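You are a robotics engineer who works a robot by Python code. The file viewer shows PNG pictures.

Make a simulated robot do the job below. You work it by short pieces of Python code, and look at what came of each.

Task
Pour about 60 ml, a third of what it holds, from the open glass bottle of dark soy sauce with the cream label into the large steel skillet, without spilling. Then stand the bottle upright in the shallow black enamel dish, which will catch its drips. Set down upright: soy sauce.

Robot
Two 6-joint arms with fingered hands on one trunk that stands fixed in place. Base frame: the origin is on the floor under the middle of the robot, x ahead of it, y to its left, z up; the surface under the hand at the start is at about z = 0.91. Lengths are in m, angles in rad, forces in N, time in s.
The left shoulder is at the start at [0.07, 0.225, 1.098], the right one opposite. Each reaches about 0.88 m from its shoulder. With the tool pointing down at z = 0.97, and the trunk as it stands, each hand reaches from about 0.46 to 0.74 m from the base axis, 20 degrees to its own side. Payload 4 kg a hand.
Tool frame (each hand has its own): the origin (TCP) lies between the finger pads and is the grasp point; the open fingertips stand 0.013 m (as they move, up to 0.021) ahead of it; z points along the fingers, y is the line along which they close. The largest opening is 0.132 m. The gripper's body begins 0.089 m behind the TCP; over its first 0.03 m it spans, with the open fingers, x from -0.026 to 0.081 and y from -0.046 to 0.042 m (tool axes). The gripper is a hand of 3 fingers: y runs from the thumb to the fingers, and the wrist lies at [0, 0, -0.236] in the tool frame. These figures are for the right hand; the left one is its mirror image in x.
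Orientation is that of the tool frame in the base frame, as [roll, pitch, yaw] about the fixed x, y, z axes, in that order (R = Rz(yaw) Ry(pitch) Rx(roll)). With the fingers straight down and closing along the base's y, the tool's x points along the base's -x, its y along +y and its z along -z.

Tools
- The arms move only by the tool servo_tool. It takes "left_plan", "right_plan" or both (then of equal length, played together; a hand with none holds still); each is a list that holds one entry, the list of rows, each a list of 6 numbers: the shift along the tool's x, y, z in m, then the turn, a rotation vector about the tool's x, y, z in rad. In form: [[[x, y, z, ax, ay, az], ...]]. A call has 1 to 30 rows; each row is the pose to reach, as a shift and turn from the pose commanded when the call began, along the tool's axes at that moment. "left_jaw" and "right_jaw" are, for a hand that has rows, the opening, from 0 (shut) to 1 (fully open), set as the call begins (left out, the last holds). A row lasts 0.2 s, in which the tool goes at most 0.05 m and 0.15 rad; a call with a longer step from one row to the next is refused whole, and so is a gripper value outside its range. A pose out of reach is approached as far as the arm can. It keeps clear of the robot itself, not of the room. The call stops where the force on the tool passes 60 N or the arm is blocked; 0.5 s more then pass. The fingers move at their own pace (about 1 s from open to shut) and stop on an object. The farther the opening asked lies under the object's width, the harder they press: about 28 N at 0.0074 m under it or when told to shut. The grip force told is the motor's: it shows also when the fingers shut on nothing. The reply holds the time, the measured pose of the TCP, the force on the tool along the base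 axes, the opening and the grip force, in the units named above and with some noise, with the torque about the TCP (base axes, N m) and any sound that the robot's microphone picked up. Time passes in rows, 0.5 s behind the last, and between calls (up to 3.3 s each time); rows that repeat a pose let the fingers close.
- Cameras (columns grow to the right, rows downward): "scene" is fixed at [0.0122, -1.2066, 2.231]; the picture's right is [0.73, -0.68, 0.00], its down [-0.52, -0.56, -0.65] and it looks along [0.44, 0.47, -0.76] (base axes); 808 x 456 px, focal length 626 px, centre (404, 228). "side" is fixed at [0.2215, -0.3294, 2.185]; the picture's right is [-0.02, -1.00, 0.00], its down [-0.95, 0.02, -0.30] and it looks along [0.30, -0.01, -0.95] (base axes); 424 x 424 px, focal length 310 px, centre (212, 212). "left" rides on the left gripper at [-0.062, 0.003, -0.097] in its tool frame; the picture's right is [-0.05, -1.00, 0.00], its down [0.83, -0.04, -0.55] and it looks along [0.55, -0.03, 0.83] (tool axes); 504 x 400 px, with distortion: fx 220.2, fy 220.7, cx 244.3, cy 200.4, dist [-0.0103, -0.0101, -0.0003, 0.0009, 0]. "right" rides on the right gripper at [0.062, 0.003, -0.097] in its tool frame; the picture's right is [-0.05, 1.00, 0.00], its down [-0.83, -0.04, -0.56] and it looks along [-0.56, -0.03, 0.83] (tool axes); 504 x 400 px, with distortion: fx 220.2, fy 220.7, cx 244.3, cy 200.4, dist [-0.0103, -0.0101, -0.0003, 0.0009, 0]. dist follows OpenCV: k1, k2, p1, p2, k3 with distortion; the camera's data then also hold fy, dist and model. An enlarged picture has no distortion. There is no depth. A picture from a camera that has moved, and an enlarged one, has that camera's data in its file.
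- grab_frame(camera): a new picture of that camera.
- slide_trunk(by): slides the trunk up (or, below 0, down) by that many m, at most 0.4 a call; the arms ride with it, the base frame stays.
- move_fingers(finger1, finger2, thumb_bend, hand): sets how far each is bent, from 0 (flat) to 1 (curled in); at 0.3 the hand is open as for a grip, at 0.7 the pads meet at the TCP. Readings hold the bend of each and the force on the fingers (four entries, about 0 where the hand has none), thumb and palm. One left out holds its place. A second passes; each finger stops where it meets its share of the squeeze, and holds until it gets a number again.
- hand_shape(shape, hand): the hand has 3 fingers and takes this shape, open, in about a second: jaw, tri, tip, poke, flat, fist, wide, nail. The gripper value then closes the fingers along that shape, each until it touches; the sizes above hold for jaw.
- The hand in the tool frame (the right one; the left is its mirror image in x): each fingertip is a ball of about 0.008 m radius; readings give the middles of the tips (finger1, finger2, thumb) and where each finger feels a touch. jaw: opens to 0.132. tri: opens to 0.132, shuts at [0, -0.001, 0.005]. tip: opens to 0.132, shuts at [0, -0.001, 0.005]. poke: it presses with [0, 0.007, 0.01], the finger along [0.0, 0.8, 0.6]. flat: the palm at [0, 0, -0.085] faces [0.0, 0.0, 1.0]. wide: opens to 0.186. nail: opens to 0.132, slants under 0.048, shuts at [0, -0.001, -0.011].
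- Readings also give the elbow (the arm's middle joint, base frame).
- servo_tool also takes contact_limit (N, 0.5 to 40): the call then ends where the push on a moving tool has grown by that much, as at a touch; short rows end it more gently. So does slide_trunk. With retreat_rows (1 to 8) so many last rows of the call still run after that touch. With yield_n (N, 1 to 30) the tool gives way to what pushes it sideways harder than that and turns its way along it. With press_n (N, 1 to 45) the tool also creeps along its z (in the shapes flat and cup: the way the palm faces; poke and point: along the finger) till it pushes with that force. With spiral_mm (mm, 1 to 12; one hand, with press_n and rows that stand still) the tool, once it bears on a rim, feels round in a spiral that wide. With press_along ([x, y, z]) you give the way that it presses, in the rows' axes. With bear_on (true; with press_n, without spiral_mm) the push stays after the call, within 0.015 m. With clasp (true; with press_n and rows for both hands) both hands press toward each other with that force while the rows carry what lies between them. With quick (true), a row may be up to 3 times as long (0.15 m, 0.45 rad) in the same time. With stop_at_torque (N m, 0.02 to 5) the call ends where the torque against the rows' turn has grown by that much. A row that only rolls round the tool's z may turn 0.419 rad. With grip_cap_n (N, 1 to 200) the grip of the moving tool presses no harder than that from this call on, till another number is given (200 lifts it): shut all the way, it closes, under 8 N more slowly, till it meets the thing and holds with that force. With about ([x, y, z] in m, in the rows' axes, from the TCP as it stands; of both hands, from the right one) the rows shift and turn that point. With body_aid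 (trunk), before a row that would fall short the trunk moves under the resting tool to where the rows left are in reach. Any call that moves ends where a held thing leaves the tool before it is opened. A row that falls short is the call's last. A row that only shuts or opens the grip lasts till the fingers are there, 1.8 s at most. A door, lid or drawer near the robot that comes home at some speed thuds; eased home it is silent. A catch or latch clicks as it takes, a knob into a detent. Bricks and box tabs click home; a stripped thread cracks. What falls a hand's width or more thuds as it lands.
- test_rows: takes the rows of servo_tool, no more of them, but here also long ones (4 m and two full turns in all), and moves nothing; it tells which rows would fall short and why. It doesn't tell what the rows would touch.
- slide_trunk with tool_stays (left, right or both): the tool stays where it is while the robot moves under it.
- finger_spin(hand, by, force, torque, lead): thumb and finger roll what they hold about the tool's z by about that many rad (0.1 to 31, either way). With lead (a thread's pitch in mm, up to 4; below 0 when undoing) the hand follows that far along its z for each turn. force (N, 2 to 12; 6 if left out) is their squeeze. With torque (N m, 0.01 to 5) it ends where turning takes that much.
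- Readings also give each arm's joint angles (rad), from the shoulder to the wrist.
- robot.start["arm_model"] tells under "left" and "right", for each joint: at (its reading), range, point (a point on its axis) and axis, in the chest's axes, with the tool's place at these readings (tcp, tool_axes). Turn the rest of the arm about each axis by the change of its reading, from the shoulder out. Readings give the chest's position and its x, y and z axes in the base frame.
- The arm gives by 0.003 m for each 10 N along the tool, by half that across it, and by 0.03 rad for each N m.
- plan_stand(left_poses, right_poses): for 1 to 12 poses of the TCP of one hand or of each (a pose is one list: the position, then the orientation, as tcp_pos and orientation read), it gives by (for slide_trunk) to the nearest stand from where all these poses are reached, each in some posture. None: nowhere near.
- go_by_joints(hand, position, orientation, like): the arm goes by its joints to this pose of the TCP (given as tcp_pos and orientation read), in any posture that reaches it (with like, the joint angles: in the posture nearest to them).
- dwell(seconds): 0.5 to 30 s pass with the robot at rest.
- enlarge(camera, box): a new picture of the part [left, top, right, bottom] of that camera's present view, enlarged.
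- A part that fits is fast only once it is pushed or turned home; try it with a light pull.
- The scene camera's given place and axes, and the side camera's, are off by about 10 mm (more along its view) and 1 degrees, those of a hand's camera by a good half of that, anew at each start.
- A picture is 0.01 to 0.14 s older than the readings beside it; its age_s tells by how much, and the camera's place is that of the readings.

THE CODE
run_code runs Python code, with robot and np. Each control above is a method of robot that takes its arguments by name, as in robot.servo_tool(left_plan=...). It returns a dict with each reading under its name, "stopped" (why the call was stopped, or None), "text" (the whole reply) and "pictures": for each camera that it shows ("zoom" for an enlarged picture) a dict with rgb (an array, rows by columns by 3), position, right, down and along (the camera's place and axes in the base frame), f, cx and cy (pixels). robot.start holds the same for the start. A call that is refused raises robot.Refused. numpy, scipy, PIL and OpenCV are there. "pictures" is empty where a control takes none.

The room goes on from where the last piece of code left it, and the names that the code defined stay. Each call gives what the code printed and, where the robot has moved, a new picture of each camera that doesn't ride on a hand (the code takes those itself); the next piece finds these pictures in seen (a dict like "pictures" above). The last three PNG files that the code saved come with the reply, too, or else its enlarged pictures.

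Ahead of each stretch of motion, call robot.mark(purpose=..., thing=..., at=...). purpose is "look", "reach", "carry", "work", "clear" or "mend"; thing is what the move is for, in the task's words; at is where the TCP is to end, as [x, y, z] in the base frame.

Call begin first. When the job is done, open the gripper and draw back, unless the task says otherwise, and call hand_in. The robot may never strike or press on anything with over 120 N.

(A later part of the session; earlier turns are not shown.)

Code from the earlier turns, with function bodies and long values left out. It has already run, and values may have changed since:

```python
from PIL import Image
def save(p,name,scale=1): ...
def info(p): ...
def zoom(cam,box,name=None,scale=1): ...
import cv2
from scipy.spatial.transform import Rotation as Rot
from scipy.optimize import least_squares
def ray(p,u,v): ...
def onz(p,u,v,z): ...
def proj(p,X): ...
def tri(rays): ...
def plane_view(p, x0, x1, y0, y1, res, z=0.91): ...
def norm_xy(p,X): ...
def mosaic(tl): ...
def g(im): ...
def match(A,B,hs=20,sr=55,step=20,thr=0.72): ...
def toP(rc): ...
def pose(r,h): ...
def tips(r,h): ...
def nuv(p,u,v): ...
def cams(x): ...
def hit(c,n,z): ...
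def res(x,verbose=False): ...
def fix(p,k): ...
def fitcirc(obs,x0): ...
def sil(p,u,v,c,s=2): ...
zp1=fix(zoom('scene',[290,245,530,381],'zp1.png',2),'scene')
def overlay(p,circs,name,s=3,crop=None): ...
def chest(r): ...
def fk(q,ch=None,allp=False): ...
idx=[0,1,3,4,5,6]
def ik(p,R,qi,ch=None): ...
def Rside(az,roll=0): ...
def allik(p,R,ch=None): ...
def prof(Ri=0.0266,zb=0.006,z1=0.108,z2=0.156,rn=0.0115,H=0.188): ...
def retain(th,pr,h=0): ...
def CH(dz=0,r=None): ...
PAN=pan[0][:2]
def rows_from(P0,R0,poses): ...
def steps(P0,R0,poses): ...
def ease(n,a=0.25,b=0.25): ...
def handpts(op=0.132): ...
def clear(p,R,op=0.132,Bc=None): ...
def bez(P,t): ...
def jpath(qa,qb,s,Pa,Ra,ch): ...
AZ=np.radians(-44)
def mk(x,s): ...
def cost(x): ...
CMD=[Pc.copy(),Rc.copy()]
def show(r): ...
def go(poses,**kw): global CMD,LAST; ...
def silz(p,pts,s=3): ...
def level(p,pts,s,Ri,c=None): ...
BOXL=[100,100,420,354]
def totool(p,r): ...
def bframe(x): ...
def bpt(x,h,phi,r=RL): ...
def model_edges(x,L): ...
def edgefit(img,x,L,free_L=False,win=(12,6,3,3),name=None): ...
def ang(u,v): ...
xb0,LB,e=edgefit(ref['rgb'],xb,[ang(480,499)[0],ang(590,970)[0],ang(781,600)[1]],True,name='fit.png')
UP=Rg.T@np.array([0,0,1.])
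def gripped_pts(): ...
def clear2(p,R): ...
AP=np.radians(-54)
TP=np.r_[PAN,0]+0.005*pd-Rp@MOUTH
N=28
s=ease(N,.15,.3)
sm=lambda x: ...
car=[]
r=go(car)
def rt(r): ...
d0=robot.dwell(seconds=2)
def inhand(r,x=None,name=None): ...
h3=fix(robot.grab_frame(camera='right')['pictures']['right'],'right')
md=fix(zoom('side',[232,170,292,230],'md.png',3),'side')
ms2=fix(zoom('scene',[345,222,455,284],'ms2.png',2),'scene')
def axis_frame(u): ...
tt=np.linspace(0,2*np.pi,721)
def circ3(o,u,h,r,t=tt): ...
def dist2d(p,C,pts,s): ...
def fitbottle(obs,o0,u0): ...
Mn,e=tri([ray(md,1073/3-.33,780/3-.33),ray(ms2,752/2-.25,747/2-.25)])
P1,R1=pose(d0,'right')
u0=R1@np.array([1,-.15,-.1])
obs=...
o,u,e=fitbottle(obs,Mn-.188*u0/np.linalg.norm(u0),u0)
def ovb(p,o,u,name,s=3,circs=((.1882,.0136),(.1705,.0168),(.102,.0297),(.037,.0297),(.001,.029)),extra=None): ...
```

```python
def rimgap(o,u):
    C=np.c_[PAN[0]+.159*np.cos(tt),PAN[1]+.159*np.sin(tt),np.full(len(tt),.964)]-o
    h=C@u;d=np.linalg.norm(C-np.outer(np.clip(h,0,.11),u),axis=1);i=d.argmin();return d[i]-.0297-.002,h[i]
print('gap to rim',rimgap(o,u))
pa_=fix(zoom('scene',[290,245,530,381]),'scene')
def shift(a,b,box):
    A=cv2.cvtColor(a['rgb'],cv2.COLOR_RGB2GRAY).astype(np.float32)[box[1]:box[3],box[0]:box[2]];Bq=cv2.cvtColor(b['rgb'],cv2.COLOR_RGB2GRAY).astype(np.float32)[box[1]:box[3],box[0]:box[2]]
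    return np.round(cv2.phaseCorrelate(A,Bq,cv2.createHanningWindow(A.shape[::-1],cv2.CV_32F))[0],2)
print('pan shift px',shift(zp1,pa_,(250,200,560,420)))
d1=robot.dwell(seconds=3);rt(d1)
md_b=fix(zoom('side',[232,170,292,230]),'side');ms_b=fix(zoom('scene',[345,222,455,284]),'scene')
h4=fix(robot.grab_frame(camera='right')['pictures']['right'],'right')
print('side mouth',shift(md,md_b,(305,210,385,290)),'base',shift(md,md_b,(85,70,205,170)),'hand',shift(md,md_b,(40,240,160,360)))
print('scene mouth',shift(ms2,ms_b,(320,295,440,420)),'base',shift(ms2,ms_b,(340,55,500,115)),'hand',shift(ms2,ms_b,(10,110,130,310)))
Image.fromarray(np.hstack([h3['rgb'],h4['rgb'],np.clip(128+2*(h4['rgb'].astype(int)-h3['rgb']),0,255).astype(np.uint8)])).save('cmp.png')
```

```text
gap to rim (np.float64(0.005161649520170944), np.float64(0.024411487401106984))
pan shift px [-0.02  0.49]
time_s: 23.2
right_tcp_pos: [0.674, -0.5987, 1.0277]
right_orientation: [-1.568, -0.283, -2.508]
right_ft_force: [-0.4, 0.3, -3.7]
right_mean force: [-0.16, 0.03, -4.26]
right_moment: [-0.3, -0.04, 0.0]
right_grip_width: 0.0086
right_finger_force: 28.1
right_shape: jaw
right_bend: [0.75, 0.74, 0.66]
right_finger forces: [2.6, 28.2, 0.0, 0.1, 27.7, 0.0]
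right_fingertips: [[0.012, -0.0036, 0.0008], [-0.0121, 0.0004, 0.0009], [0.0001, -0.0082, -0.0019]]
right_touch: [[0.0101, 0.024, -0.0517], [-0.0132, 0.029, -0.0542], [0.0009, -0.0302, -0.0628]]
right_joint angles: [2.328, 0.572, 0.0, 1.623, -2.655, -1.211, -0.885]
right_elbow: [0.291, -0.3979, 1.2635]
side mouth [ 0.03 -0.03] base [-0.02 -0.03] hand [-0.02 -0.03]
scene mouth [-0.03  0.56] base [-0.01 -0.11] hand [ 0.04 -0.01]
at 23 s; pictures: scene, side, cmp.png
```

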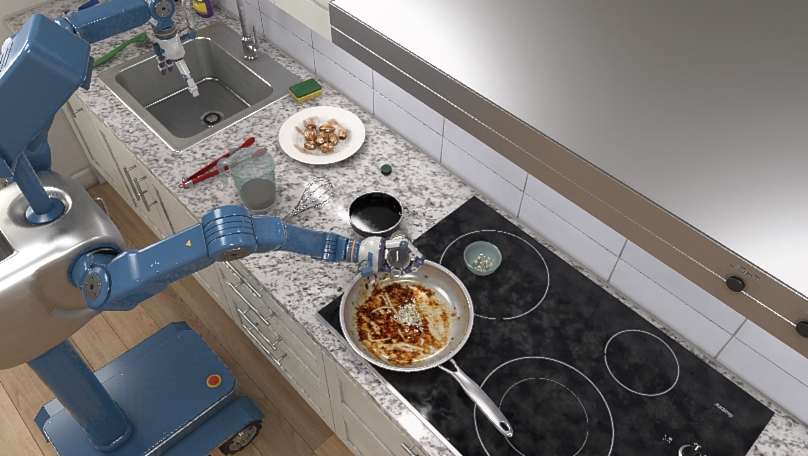

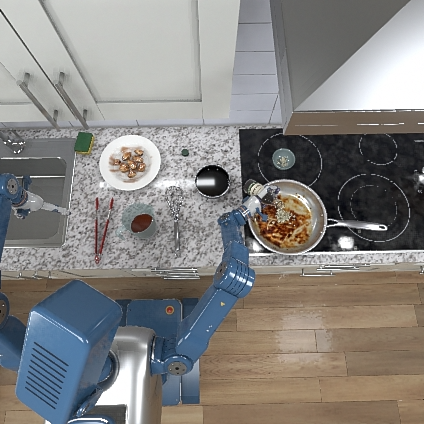

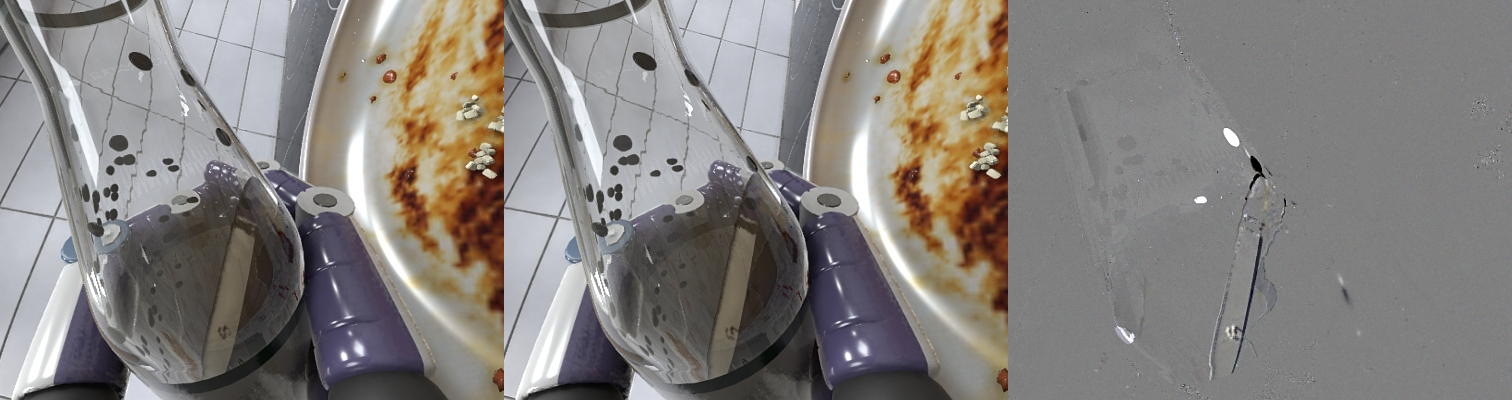

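```python
from scipy.optimize import brentq
from scipy.interpolate import PchipInterpolator
OUT=PchipInterpolator([0,.10,.106,.111,.119,.125,.138,.147,.155,.160,.166,.189],[.0294,.0294,.0293,.0288,.027,.0249,.0202,.0169,.0144,.0138,.0136,.0136])
def prof2(wall=.0026,wn=.002,zb=.006):
    z=np.linspace(zb,.1882,1200);ro=OUT(z);return z,ro-(wn+(wall-wn)*(ro-.0136)/(.0294-.0136))
def vol(th,lev,pr):
    # lev: height of the surface above the base centre
    z,r=pr;y=(lev-z*np.cos(th))/max(np.sin(th),1e-6);w=np.clip(y/r,-1,1)
    return np.trapezoid(r*r*(np.arcsin(w)+w*np.sqrt(1-w*w)+np.pi/2),z)*1e6
def outline(o,u,V,pr):
    th=np.arccos(u[2]);lev=brentq(lambda l:vol(th,l,pr)-V,-.05,.2);z,r=pr
    e1=np.array([0,0,1.])-u*u[2];e1/=np.linalg.norm(e1);e2=np.cross(u,e1)
    y=(lev-z*np.cos(th))/np.sin(th);ok=np.abs(y)<r;w=np.sqrt(np.maximum(r*r-y*y,0))
    ii=np.where(ok)[0];ii=np.unique(np.r_[ii[::14],ii[-8:]])
    return np.concatenate([o+np.outer(z[ii],u)+np.outer(y[ii],e1)+sg*np.outer(w[ii],e2) for sg in(1,-1)]),lev
pr=prof2();V0=vol(0,.087,pr);print('V0',V0,'cap',vol(0,.19,pr))
for d in np.arange(79,89,1.): print(d,round(retain(np.radians(d),pr),1),end=' | ')
obs=[ob if ob[2]!=.037 else (ob[0],ob[1],.0383,*ob[3:]) for ob in obs]
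obs=[ob if ob[2]!=.001 else (ob[0],ob[1],.0003,*ob[3:]) for ob in obs]
o,u,e=fitbottle(obs,o,u);print('\n',o,u,e,np.degrees(np.arccos(u[2])))
BASE=R1.T@(o-P1);UP=R1.T@u;MOUTH=BASE+.1882*UP;print(BASE,UP,MOUTH)
ex=[(outline(o,u,V0,pr)[0],(0,255,0)),(outline(o,u,V0-20,pr)[0],(0,200,255))]
ovb(md_b,o,u,'o1.png',extra=ex,circs=());ovb(h4,o,u,'o3.png',extra=ex,circs=())
```

```text
V0 182.92921640965054 cap 306.497999911196
79.0 217.9 | 80.0 205.1 | 81.0 191.6 | 82.0 177.6 | 83.0 163.3 | 84.0 148.8 | 85.0 134.2 | 86.0 119.7 | 87.0 105.4 | 88.0 91.3 | 
 [ 0.7092 -0.4978  0.9847] [-0.6551 -0.5864  0.4765] [-0.   0.7  0.6  0.2 -0.6 -0.2  0.6  0.3 -0.  -0.2  0.3  0.4  0.4  0.2
  0.1 -0.3 -0.  -0.7 -0.6 -0.6 -0.2 -0.1  0.   0.8  0.7  0.7  1.   0.8
  0.5  0.1  0.3 -0.2 -0.2 -0.2 -0.1  0.1] 61.54555541977702
[-0.0966  0.0165 -0.0605] [ 0.9733 -0.2129  0.0853] [ 0.0866 -0.0236 -0.0445]
at 23 s; pictures: o1.png, o3.png
```

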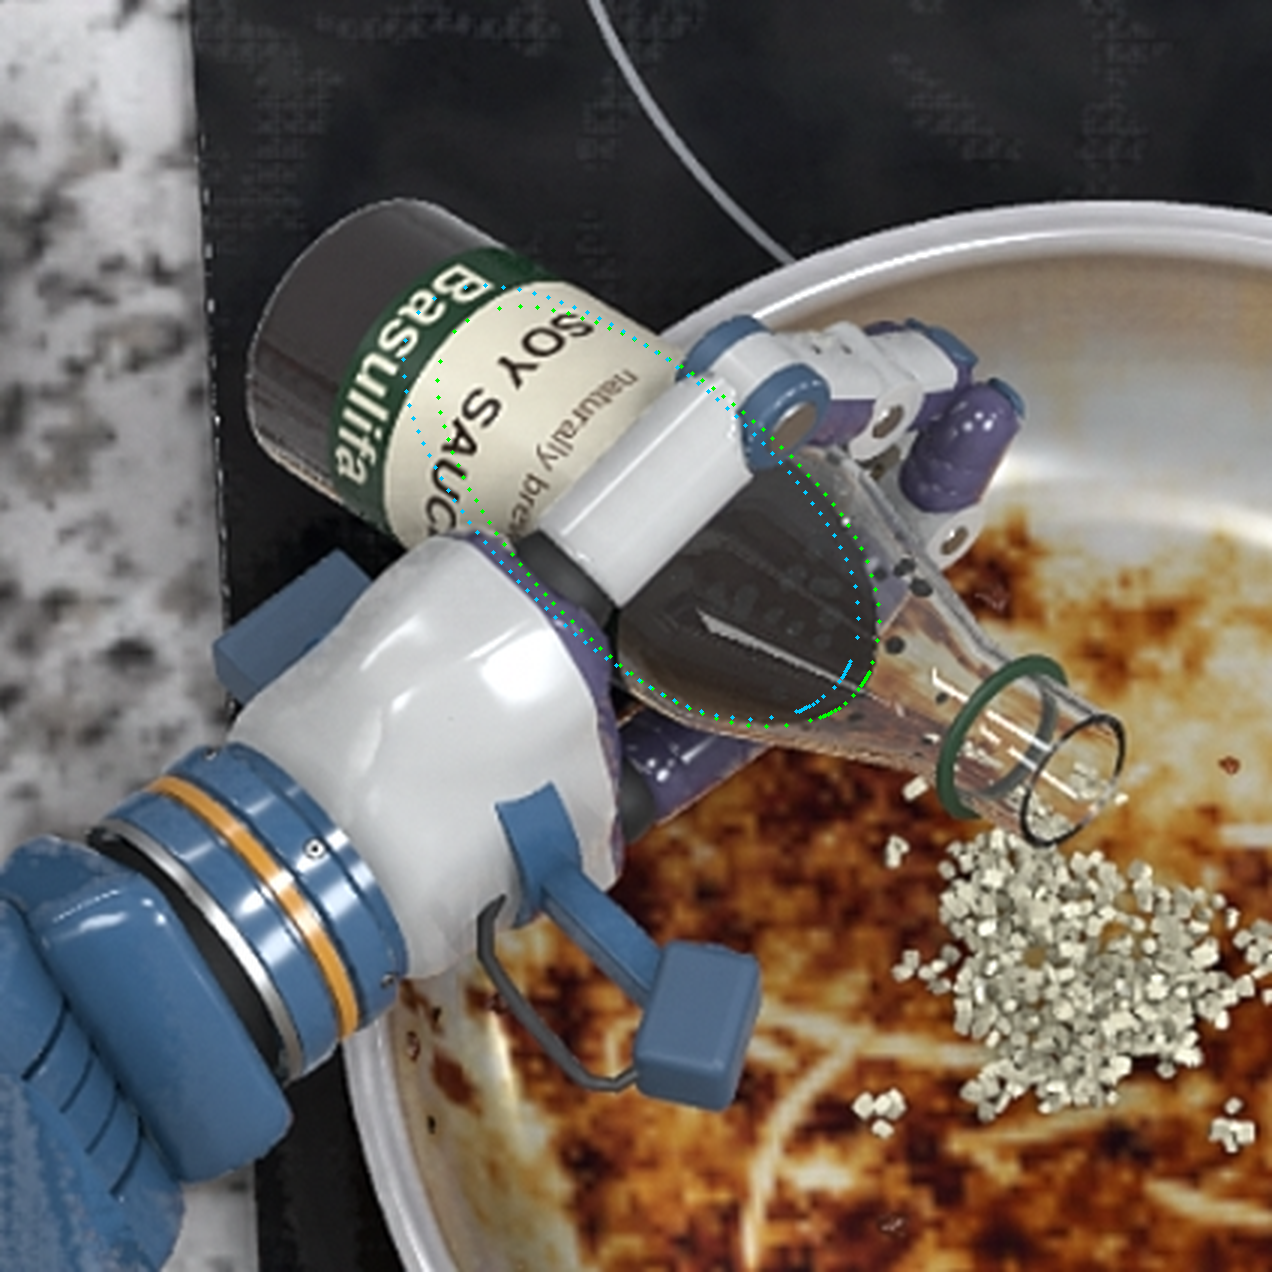

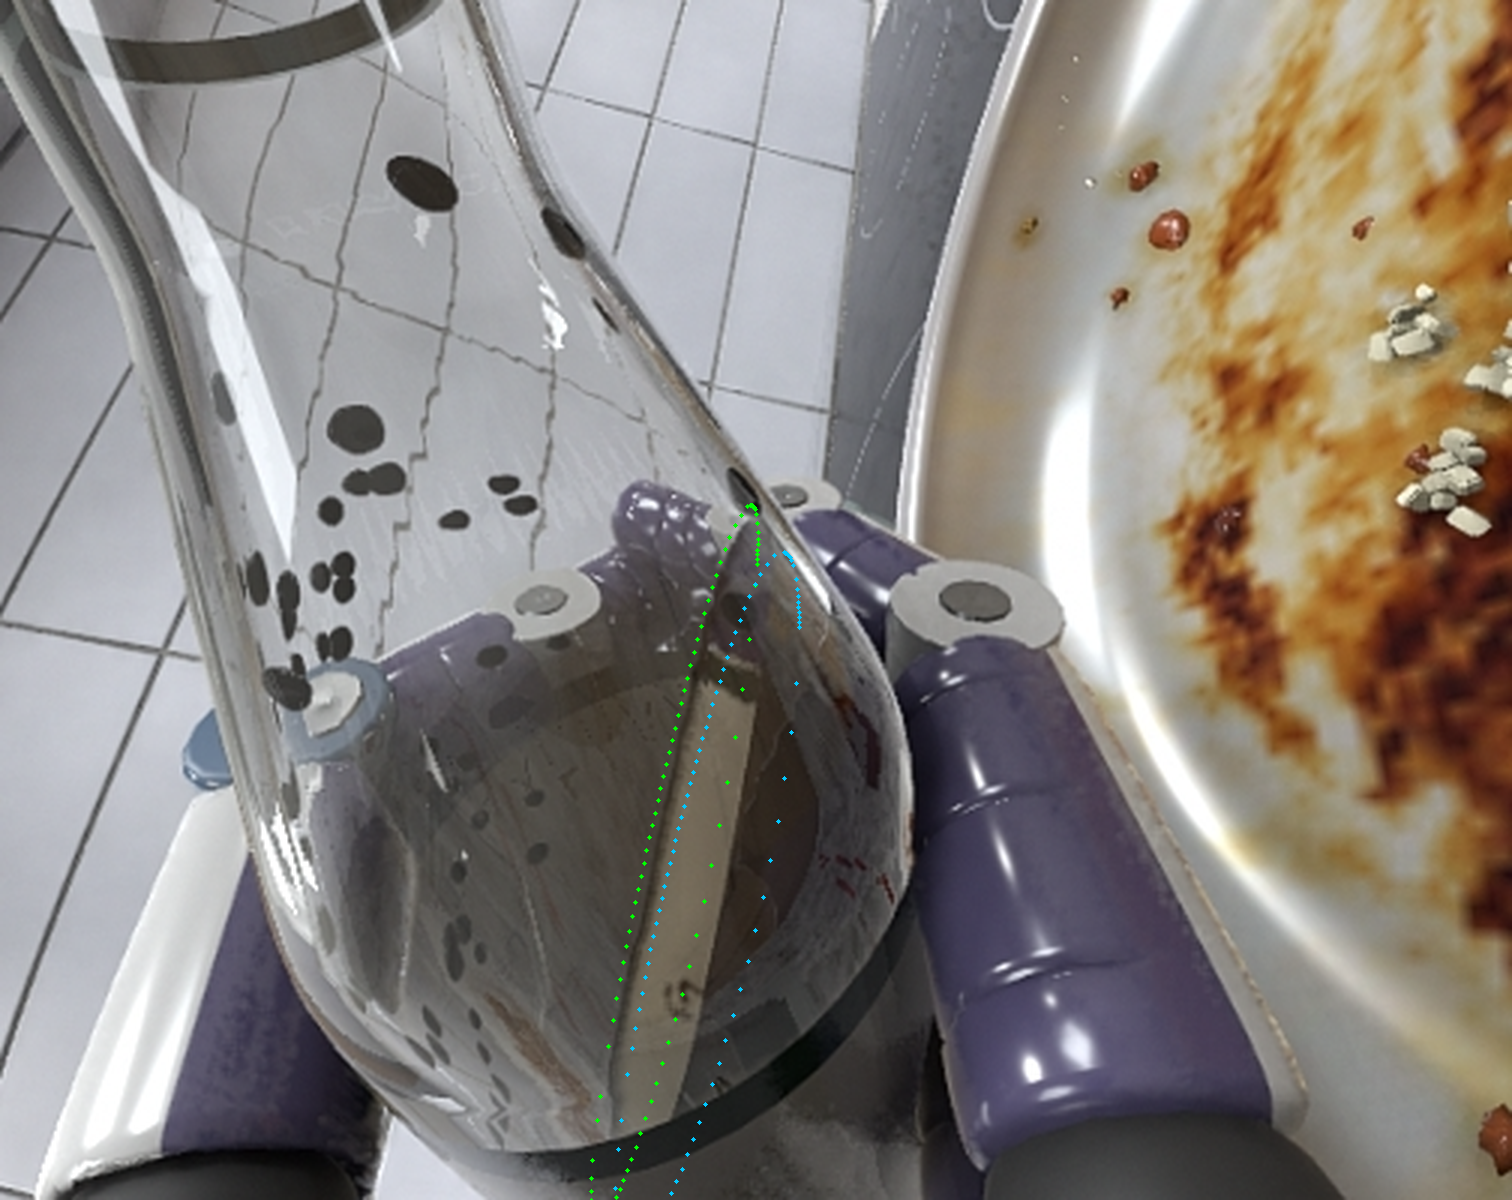

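```python
GP=gripped_pts()
def tilt(R): return np.degrees(np.arccos(np.clip((R@UP)[2],-1,1)))
Rm=R1@Rot.from_matrix(CMD[1].T@R1).inv().as_matrix()
print('cmd tilt',tilt(CMD[1]),'measured',tilt(R1))
rho=lambda th,az: brentq(lambda x:tilt(Rside(az,x))-th,.5,2.2)
AP2=np.radians(-55);r85=rho(85.5,AP2)
TP2=np.r_[PAN+[0.006,0.005],0]-Rside(AP2,r85)@MOUTH;TP2[2]=1.028
r78=rho(78,AP2);r0=np.radians(74);N=12;pth=[];s=ease(N,.3,.6)
for i,t in enumerate(s):
    k=sm(((i+1)/N-.08)/.92)
    pth.append((CMD[0]+(TP2-CMD[0])*k+[0,0,.008*np.sin(np.pi*min(1,(i+1)/N))],Rside(AP+(AP2-AP)*k,r0+(r78-r0)*t)))
q=np.array(d1['right_joint angles'])
for p,R in pth+[(TP2,Rside(AP2,rho(87,AP2)))]:
    q,e=ik(p,R,q,CH());print(np.round(p,3),round(tilt(R),1),np.round(q[idx],2),round(e,4),np.round(clear2(p,R),3),np.round(p+R@MOUTH,3))
tx=robot.test_rows(right_plan=[rows_from(*CMD,pth+[(TP2,Rside(AP2,rho(88,AP2)))])])['text'];print(tx)
```

```text
cmd tilt 61.7741240363538 measured 61.54555541977703
[ 0.675 -0.599  1.03 ] 62.2 [ 2.33  0.57  1.62 -2.64 -1.2  -0.88] 0.0 [0.008 0.073 0.049] [ 0.586 -0.608  1.076]
[ 0.675 -0.6    1.032] 63.4 [ 2.33  0.57  1.62 -2.64 -1.2  -0.87] 0.0 [0.011 0.074 0.053] [ 0.586 -0.61   1.076]
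[ 0.676 -0.602  1.034] 65.2 [ 2.34  0.57  1.61 -2.64 -1.2  -0.84] 0.0 [0.014 0.076 0.057] [ 0.585 -0.612  1.075]
[ 0.677 -0.605  1.035] 67.2 [ 2.33  0.58  1.6  -2.64 -1.19 -0.81] 0.0 [0.018 0.079 0.061] [ 0.585 -0.616  1.074]
[ 0.678 -0.609  1.036] 69.2 [ 2.33  0.58  1.58 -2.64 -1.18 -0.78] 0.0 [0.02  0.082 0.062] [ 0.586 -0.62   1.072]
[ 0.68  -0.613  1.036] 71.2 [ 2.32  0.58  1.57 -2.64 -1.17 -0.75] 0.0 [0.023 0.086 0.062] [ 0.586 -0.625  1.069]
[ 0.682 -0.617  1.036] 73.0 [ 2.32  0.59  1.55 -2.64 -1.16 -0.72] 0.0 [0.024 0.089 0.062] [ 0.587 -0.63   1.066]
[ 0.683 -0.621  1.035] 74.7 [ 2.31  0.59  1.53 -2.64 -1.15 -0.69] 0.0 [0.025 0.092 0.061] [ 0.588 -0.634  1.063]
[ 0.685 -0.625  1.034] 76.1 [ 2.3   0.59  1.52 -2.64 -1.14 -0.67] 0.0 [0.025 0.095 0.06 ] [ 0.589 -0.638  1.06 ]
[ 0.686 -0.628  1.032] 77.1 [ 2.29  0.59  1.5  -2.64 -1.13 -0.65] 0.0 [0.023 0.097 0.059] [ 0.59  -0.641  1.056]
[ 0.687 -0.63   1.03 ] 77.8 [ 2.28  0.59  1.49 -2.64 -1.13 -0.63] 0.0 [0.021 0.098 0.057] [ 0.59  -0.643  1.054]
[ 0.687 -0.631  1.028] 78.0 [ 2.27  0.59  1.49 -2.64 -1.13 -0.63] 0.0 [0.019 0.097 0.055] [ 0.591 -0.644  1.051]
[ 0.687 -0.631  1.028] 87.0 [ 2.27  0.59  1.49 -2.64 -1.13 -0.47] 0.0 [0.019 0.103 0.054] [ 0.589 -0.645  1.037]
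every row is in reach
right fingertips at the last pose, as now bent (base frame): [[0.677, -0.637, 1.031], [0.697, -0.623, 1.03], [0.684, -0.629, 1.037]]
at 23 s; pictures: scene, side
```

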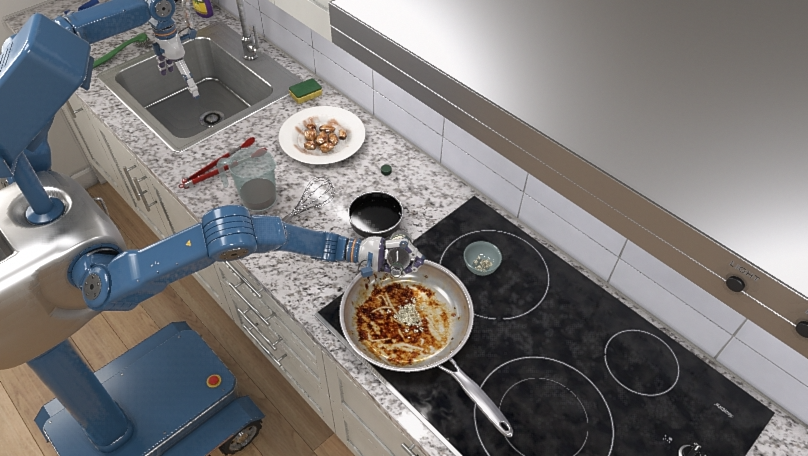

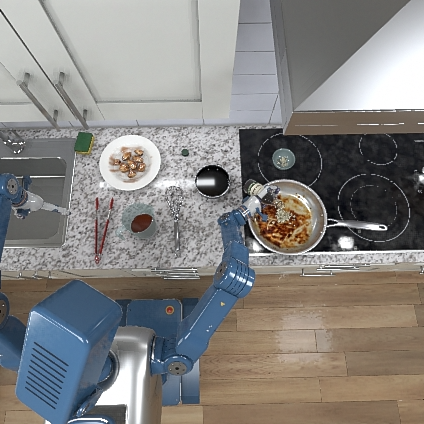

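```python
robot.mark(purpose='work',thing='pour soy sauce into the skillet',at=[float(x) for x in TP2])
r=go(pth);rt(r)
def look(r,Vs,tag='',sidebox=[240,175,305,240]):
    P,R=pose(r,'right');o,u=P+R@BASE,R@UP
    h=fix(robot.grab_frame(camera='right')['pictures']['right'],'right')
    sd=fix(zoom('side',sidebox),'side');sc=fix(zoom('scene',[345,235,495,320]),'scene')
    cols=[(0,255,0),(0,200,255),(255,255,0),(255,0,255)]
    ex=[(outline(o,u,V,pr)[0],c) for V,c in zip(Vs,cols)]
    cc=((.1882,.0136),(.0383,.0295),(.0003,.0288))
    ovb(sd,o,u,'o1.png',extra=ex,circs=cc);ovb(sc,o,u,'o2.png',2,circs=cc);ovb(h,o,u,'o3.png',extra=ex,circs=())
    print('tilt',tilt(R),'retain',retain(np.radians(tilt(R)),pr))
    return h,sd,sc
r78m=r;h5,sd5,sc5=look(r,[178,158])
```

```text
t 26.5 stop None pos [0.6865, -0.6298, 1.0283] ori [-1.571, 0.007, -2.53] F [0.2, 0.0, -4.8] M [-0.25, -0.04, 0.01] w 0.0086 gf 28.1 q [2.283, 0.595, 0.0, 1.499, -2.648, -1.133, -0.625]
err [-0.0007  0.0008  0.0003] [ 0.0012 -0.0014  0.0007]
time_s: 26.5
right_tcp_pos: [0.6865, -0.6298, 1.0283]
right_orientation: [-1.571, 0.007, -2.53]
right_ft_force: [0.2, 0.0, -4.8]
right_moment: [-0.25, -0.04, 0.01]
right_grip_width: 0.0086
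right_finger_force: 28.1
right_shape: jaw
right_bend: [0.75, 0.74, 0.66]
right_finger forces: [2.6, 28.1, 0.1, 0.1, 27.4, 0.0]
right_fingertips: [[0.012, -0.0036, 0.0008], [-0.0121, 0.0004, 0.0009], [0.0001, -0.0082, -0.0019]]
right_touch: [[0.0097, 0.0238, -0.0523], [-0.0131, 0.0291, -0.0541], [0.0009, -0.03, -0.0624]]
right_joint angles: [2.283, 0.595, 0.0, 1.499, -2.648, -1.133, -0.625]
right_elbow: [0.2912, -0.4053, 1.248]
right joints allow a turn about the tool's z of: [3.491, -2.269]
tilt 78.10778795515307 retain 228.4360684684045
at 27 s; pictures: scene, side, o1.png, o2.png, o3.png
```

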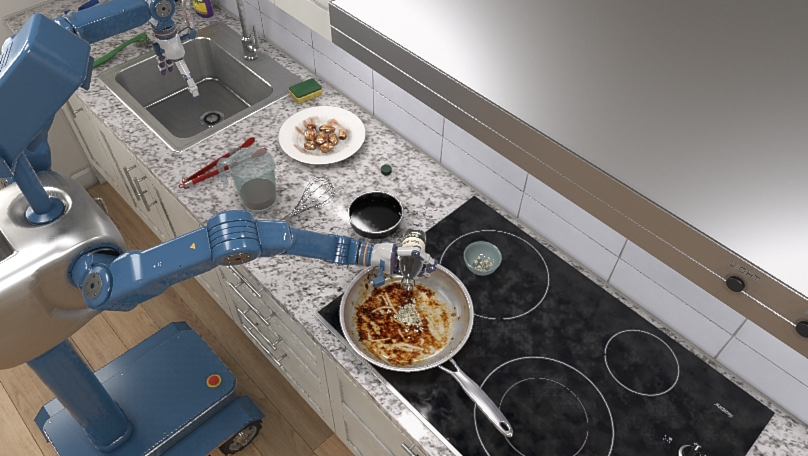

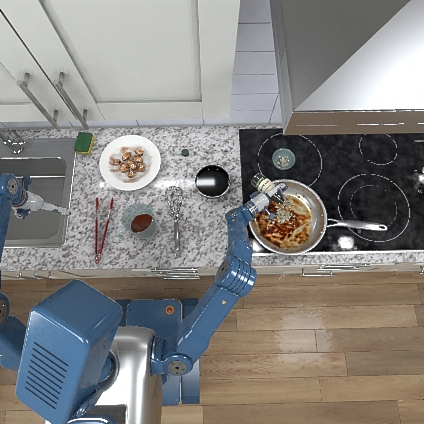

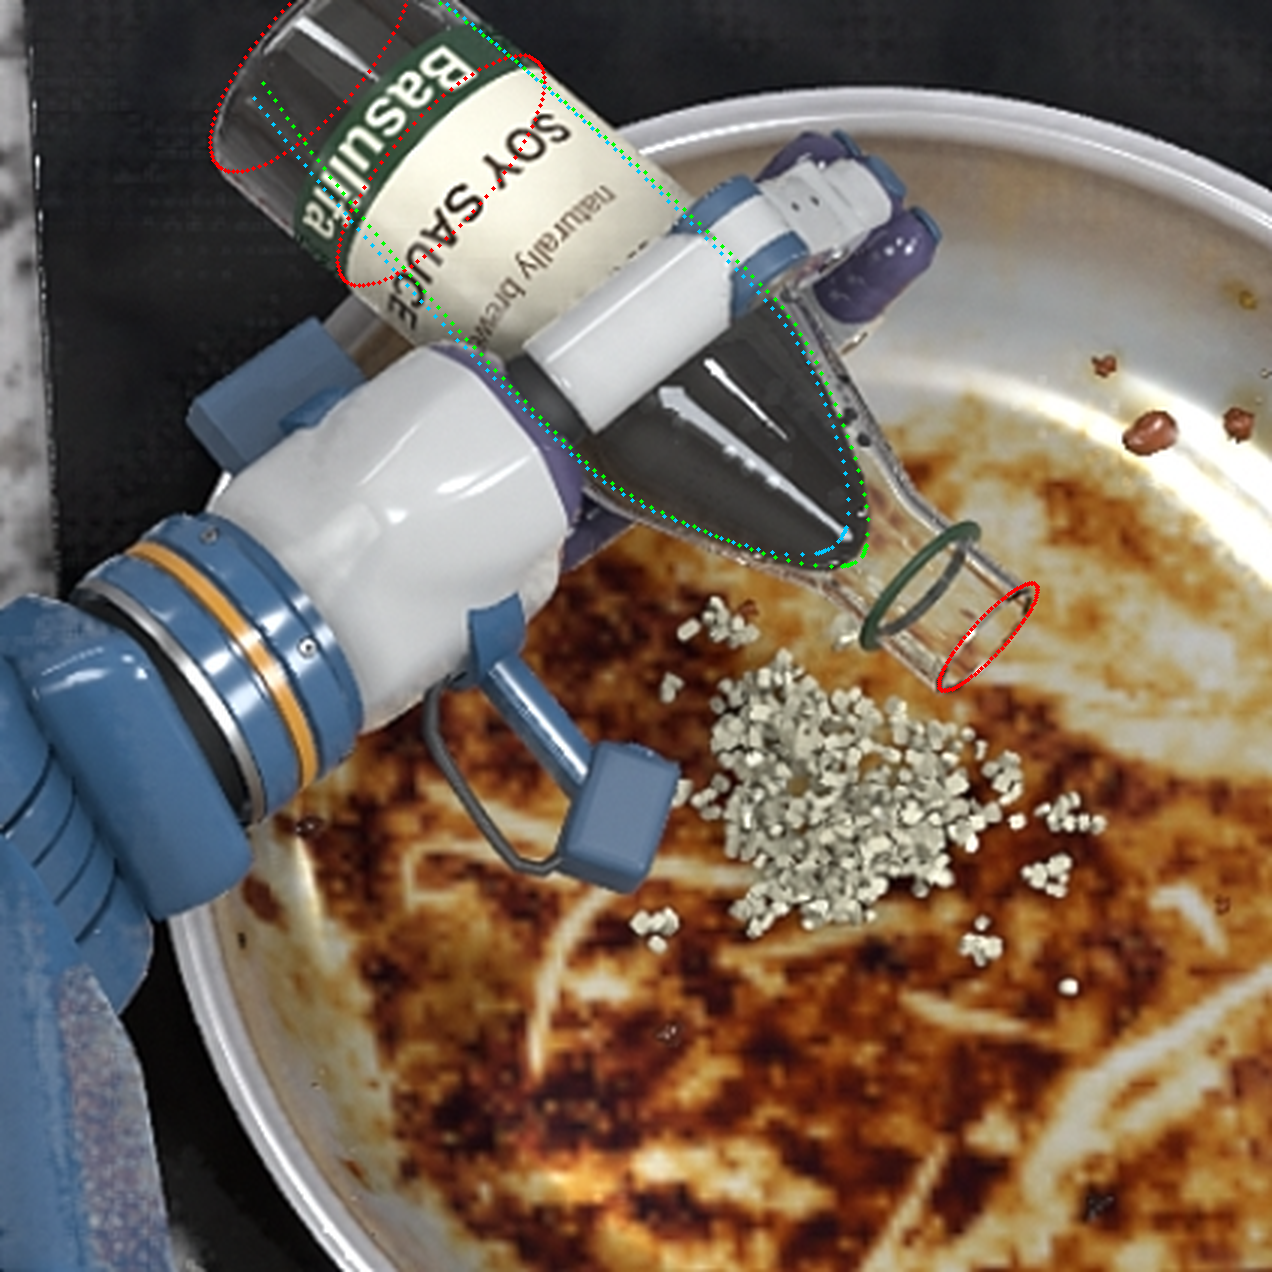

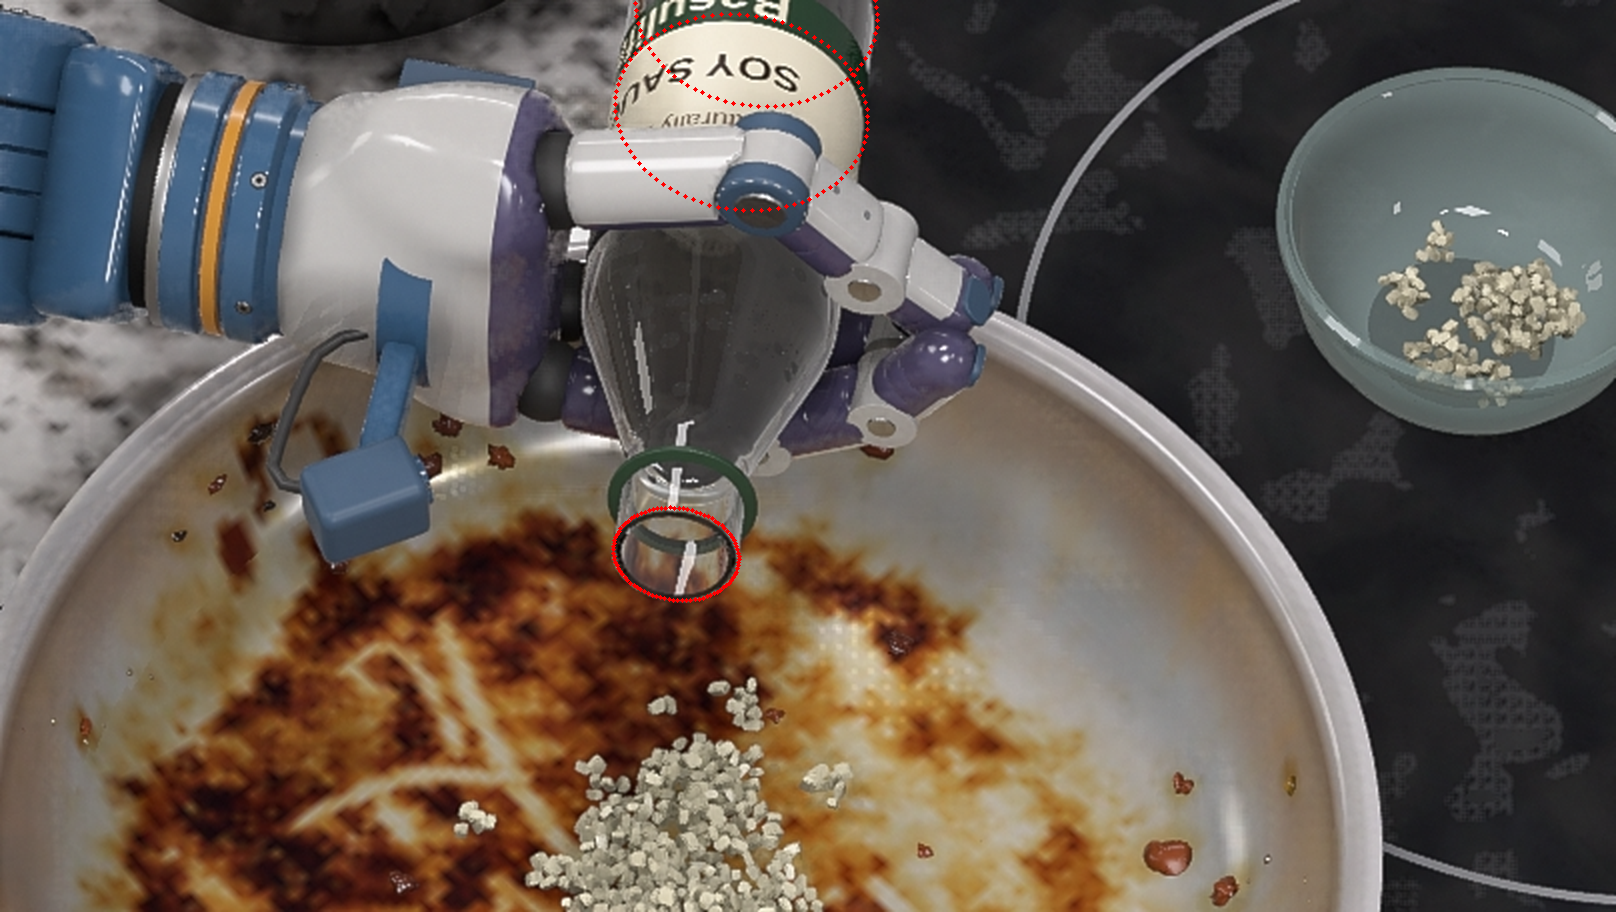

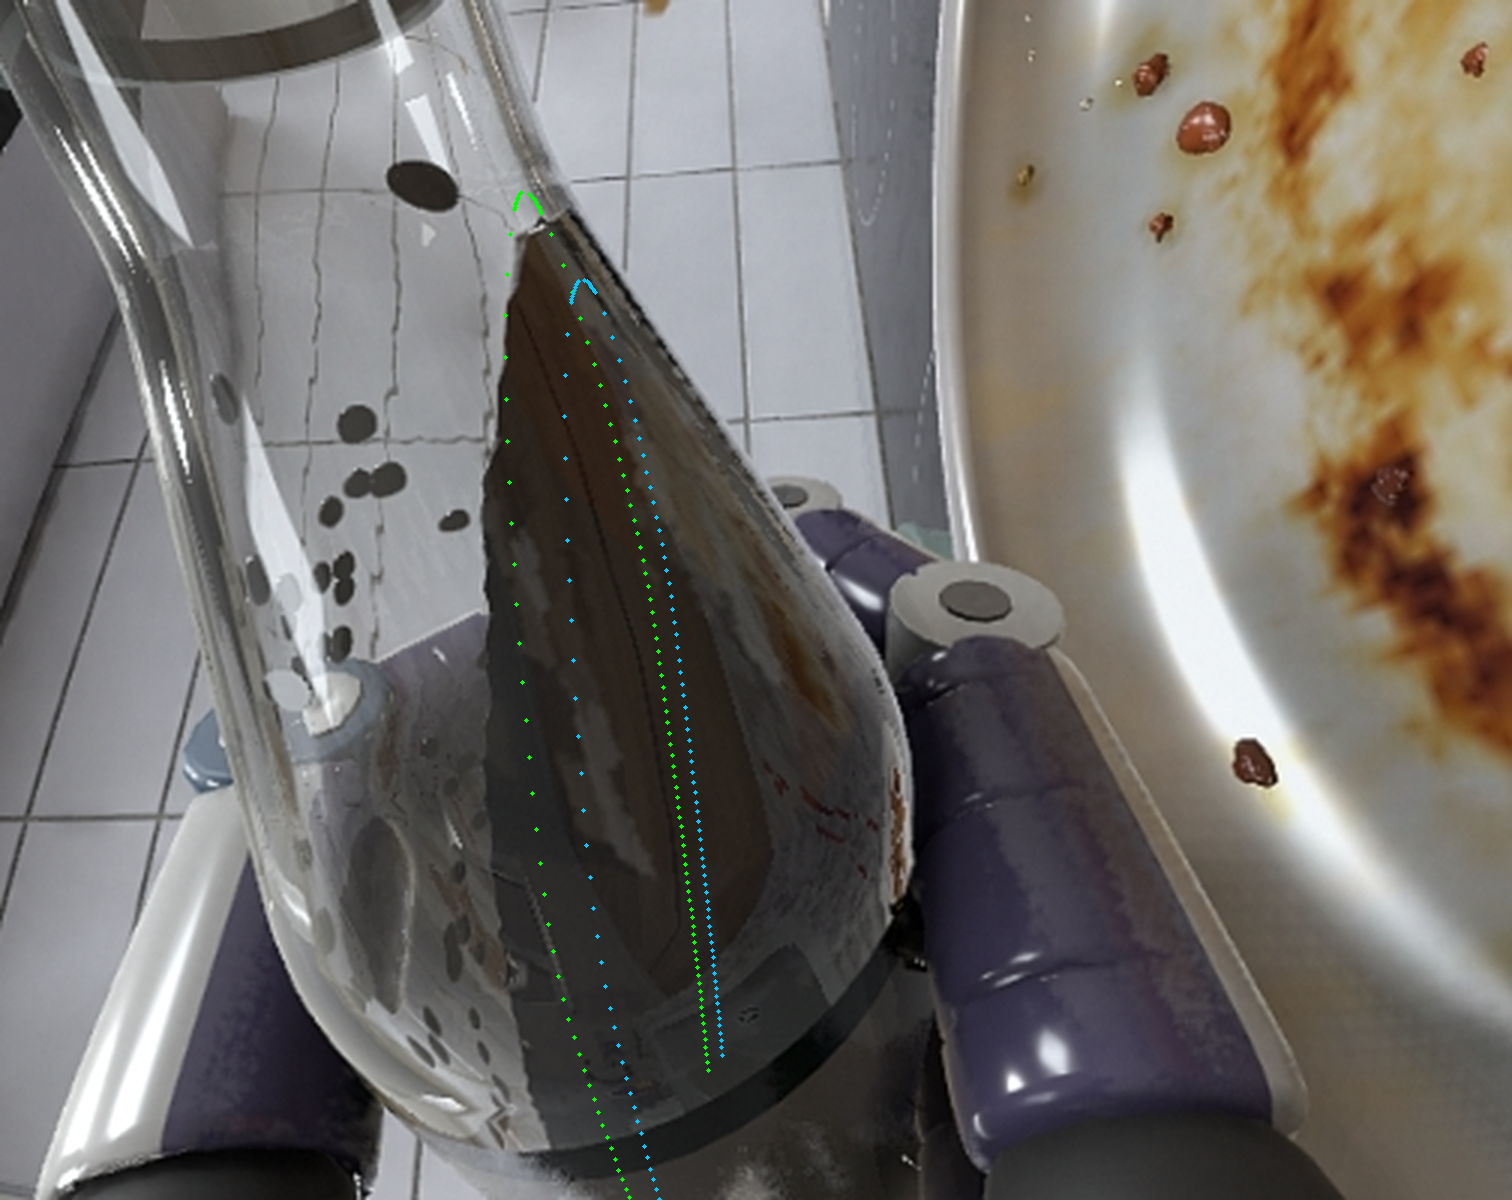

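```python
ud=(CMD[1]@UP)*[1,1,0];ud/=np.linalg.norm(ud)
AP3=np.radians(-56);rP=rho(85.9,AP3)
TP3=np.r_[PAN,0]+0.036*ud-Rside(AP3,rP)@MOUTH;TP3[2]=1.027
N=12;pth=[];s=ease(N,.3,.3)
for i,t in enumerate(s):
    k=sm((i+1)/8)
    pth.append((CMD[0]+(TP3-CMD[0])*k,Rside(AP2+(AP3-AP2)*k,r78+(rP-r78)*t)))
q=np.array(r['right_joint angles']);ok=True
for p,R in pth:
    q,e=ik(p,R,q,CH());c=clear2(p,R);print(np.round(p,3),round(tilt(R),1),np.round(q[idx],2),round(e,4),np.round(c,3),np.round(p+R@MOUTH,3),round(np.linalg.norm((p+R@BASE)[:2]-PAN),3))
    ok&=e<1e-3 and c[0]>.008
tx=robot.test_rows(right_plan=[rows_from(*CMD,pth+[(TP3,Rside(AP3,rho(88,AP3)))])])['text'];print(tx)
ok&=tx.startswith('every row')
LOG=[]
def snap(r):
    LOG.append((r,fix(robot.grab_frame(camera='right')['pictures']['right'],'right'),fix(zoom('scene',[330,235,510,337]),'scene')))
    print(r['time_s'],r.get('right_mean force'),r['right_moment'],round(tilt(pose(r,'right')[1]),2),r['right_finger forces'],[l for l in r['text'].split('\n') if 'sound' in l or 'hear' in l])
if ok:
    robot.mark(purpose='work',thing='pour soy sauce into the skillet',at=[float(x) for x in TP3])
    r=go(pth);snap(r)
    for k in range(2):
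        r=robot.dwell(seconds=1.0);snap(r)
    Image.fromarray(np.vstack([np.hstack([l[2]['rgb'],np.pad(l[1]['rgb'],((0,56),(0,0),(0,0)))]) for l in LOG])).save('log.png')
```

```text
[ 0.686 -0.632  1.028] 78.2 [ 2.28  0.6   1.49 -2.65 -1.13 -0.62] 0.0 [0.02  0.099 0.055] [ 0.589 -0.645  1.051] 0.192
[ 0.682 -0.635  1.028] 78.7 [ 2.29  0.61  1.5  -2.66 -1.13 -0.62] 0.0 [0.02  0.103 0.055] [ 0.585 -0.648  1.05 ] 0.188
[ 0.677 -0.64   1.028] 79.4 [ 2.3   0.63  1.51 -2.68 -1.14 -0.61] 0.0 [0.019 0.108 0.054] [ 0.58  -0.653  1.049] 0.181
[ 0.671 -0.646  1.027] 80.3 [ 2.31  0.66  1.53 -2.7  -1.15 -0.6 ] 0.0 [0.017 0.114 0.054] [ 0.573 -0.658  1.047] 0.173
[ 0.664 -0.651  1.027] 81.1 [ 2.33  0.69  1.54 -2.72 -1.15 -0.6 ] 0.0 [0.015 0.121 0.054] [ 0.567 -0.664  1.046] 0.165
[ 0.659 -0.656  1.027] 81.9 [ 2.34  0.71  1.55 -2.74 -1.16 -0.59] 0.0 [0.013 0.127 0.053] [ 0.561 -0.668  1.044] 0.158
[ 0.655 -0.659  1.027] 82.8 [ 2.35  0.73  1.56 -2.75 -1.16 -0.58] 0.0 [0.012 0.131 0.053] [ 0.557 -0.672  1.043] 0.153
[ 0.654 -0.66   1.027] 83.6 [ 2.35  0.73  1.56 -2.76 -1.16 -0.57] 0.0 [0.012 0.133 0.053] [ 0.556 -0.673  1.041] 0.152
[ 0.654 -0.66   1.027] 84.5 [ 2.35  0.73  1.56 -2.76 -1.16 -0.55] 0.0 [0.012 0.133 0.053] [ 0.555 -0.673  1.04 ] 0.152
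[ 0.654 -0.66   1.027] 85.2 [ 2.35  0.73  1.56 -2.76 -1.16 -0.54] 0.0 [0.012 0.133 0.053] [ 0.555 -0.673  1.039] 0.152
[ 0.654 -0.66   1.027] 85.7 [ 2.35  0.73  1.56 -2.76 -1.16 -0.53] 0.0 [0.012 0.134 0.053] [ 0.555 -0.673  1.038] 0.152
[ 0.654 -0.66   1.027] 85.9 [ 2.35  0.73  1.56 -2.76 -1.16 -0.53] 0.0 [0.012 0.134 0.053] [ 0.555 -0.673  1.038] 0.152
every row is in reach
right fingertips at the last pose, as now bent (base frame): [[0.644, -0.667, 1.03], [0.664, -0.653, 1.029], [0.651, -0.658, 1.036]]
t 29.7 stop None pos [0.6536, -0.6593, 1.029] ori [-1.573, 0.148, -2.544] F [0.4, -0.6, -4.4] M [-0.27, -0.06, 0.0] w 0.0085 gf 27.8 q [2.361, 0.738, 0.0, 1.567, -2.763, -1.164, -0.531]
err [-0.0003  0.0011  0.002 ] [ 0.0043 -0.0025  0.0045]
29.7 None [-0.27, -0.06, 0.0] 86.17 [2.6, 27.7, 0.1, 0.0, 27.2, 0.0] []
30.9 [0.12, -0.02, -3.86] [-0.23, -0.05, 0.0] 86.17 [2.4, 27.6, 0.1, 0.0, 27.2, 0.1] []
32.2 [-0.03, 0.34, -3.86] [-0.22, -0.04, 0.0] 86.17 [2.5, 27.5, 0.0, 0.0, 27.4, 0.0] []
at 32 s; pictures: scene, side, log.png
```

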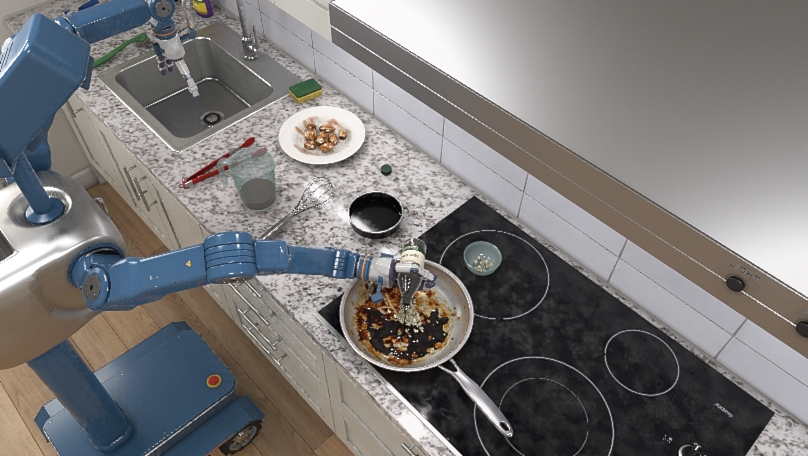

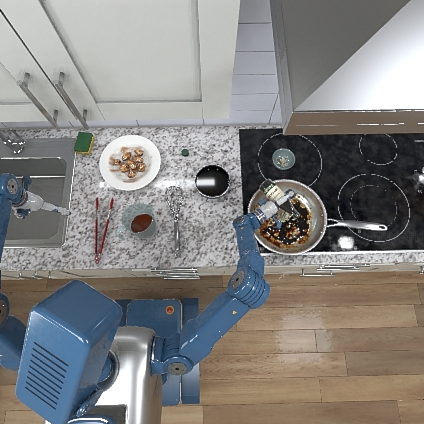

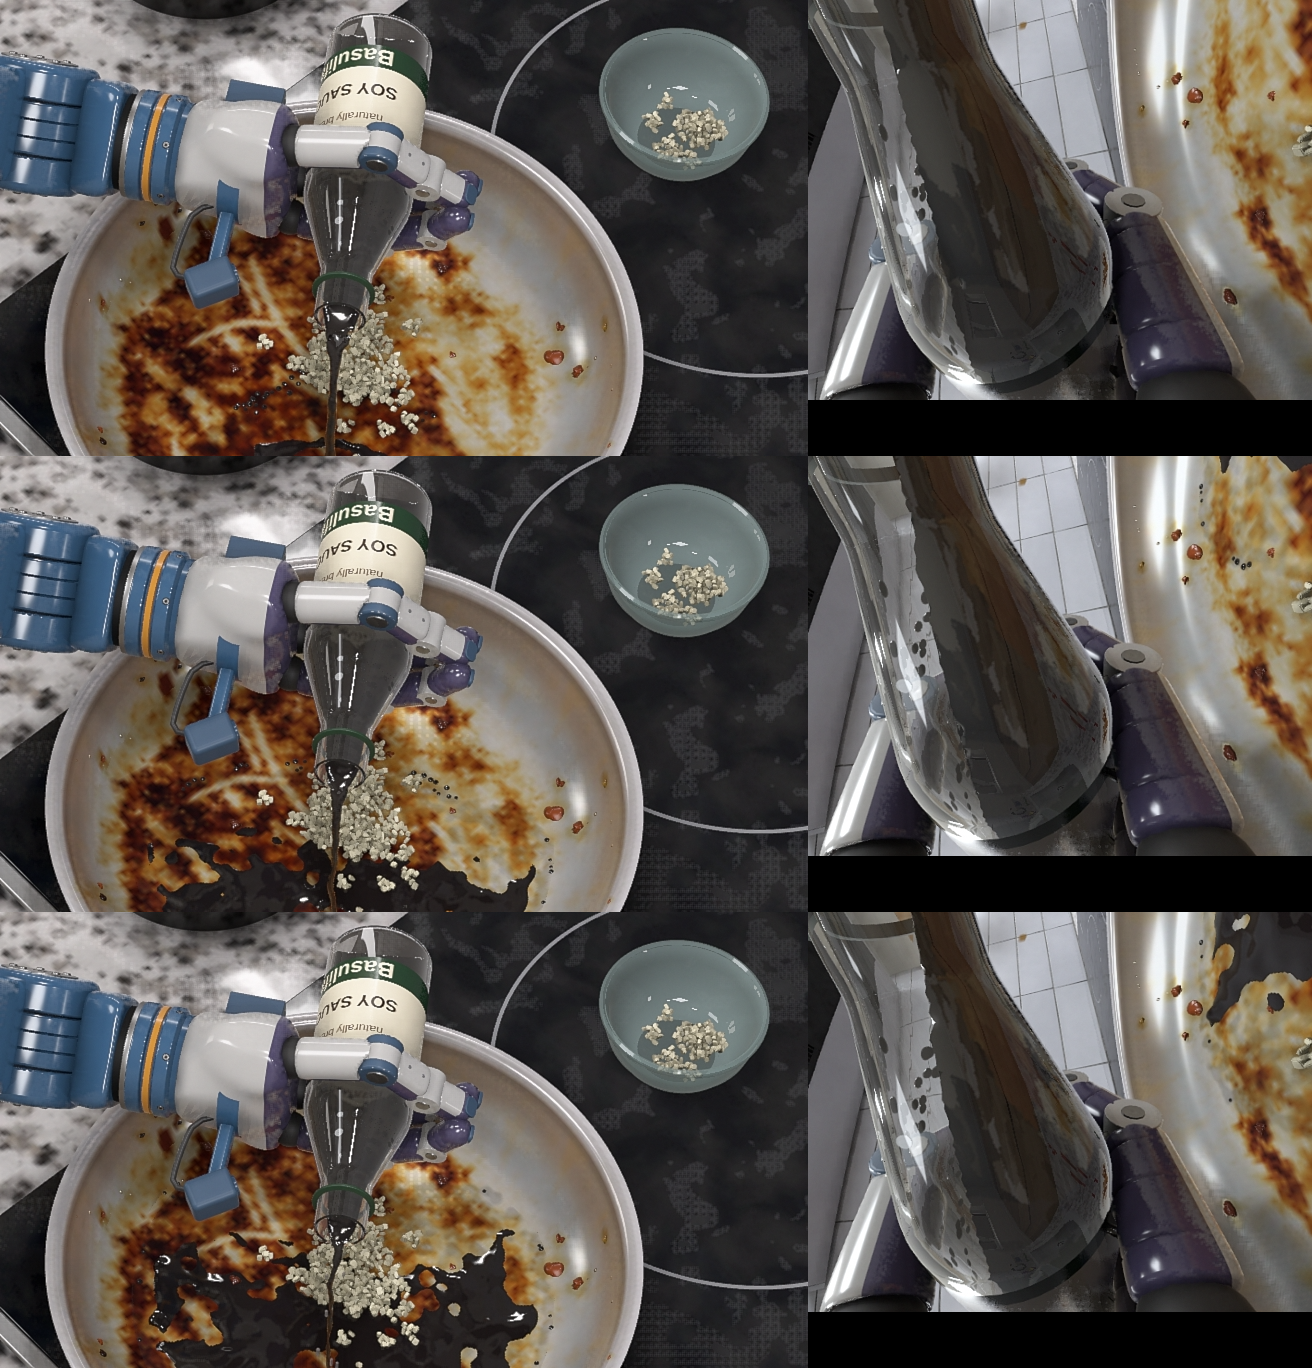

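```python
rl=LOG[-1][0];P,R=pose(rl,'right');o,u=P+R@BASE,R@UP
g_=robot.grab_frame(camera='right');print(g_.get('time_s'),g_['text'][:200]);hn=fix(g_['pictures']['right'],'right')
Vs=[180,160,140,120];cols=[(0,255,0),(0,200,255),(255,255,0),(255,0,255)]
ex=[(outline(o,u,V,pr)[0],c) for V,c in zip(Vs,cols)]
ims=[]
for h in [l[1] for l in LOG]+[hn]:
    hh=dict(h);hh['rgb']=(255*(h['rgb']/255.)**.65).astype(np.uint8)
    ovb(hh,o,u,'t.png',extra=ex,circs=());ims.append(np.array(Image.open('t.png'))[:,100:900])
import os;os.remove('t.png')
Image.fromarray(np.hstack(ims[:2])).save('a.png');Image.fromarray(np.hstack(ims[2:])).save('b.png')
sc=fix(zoom('scene',[300,235,540,380],'c.png',2),'scene')
```

```text
None taken
at 39 s; pictures: a.png, b.png, c.png
```

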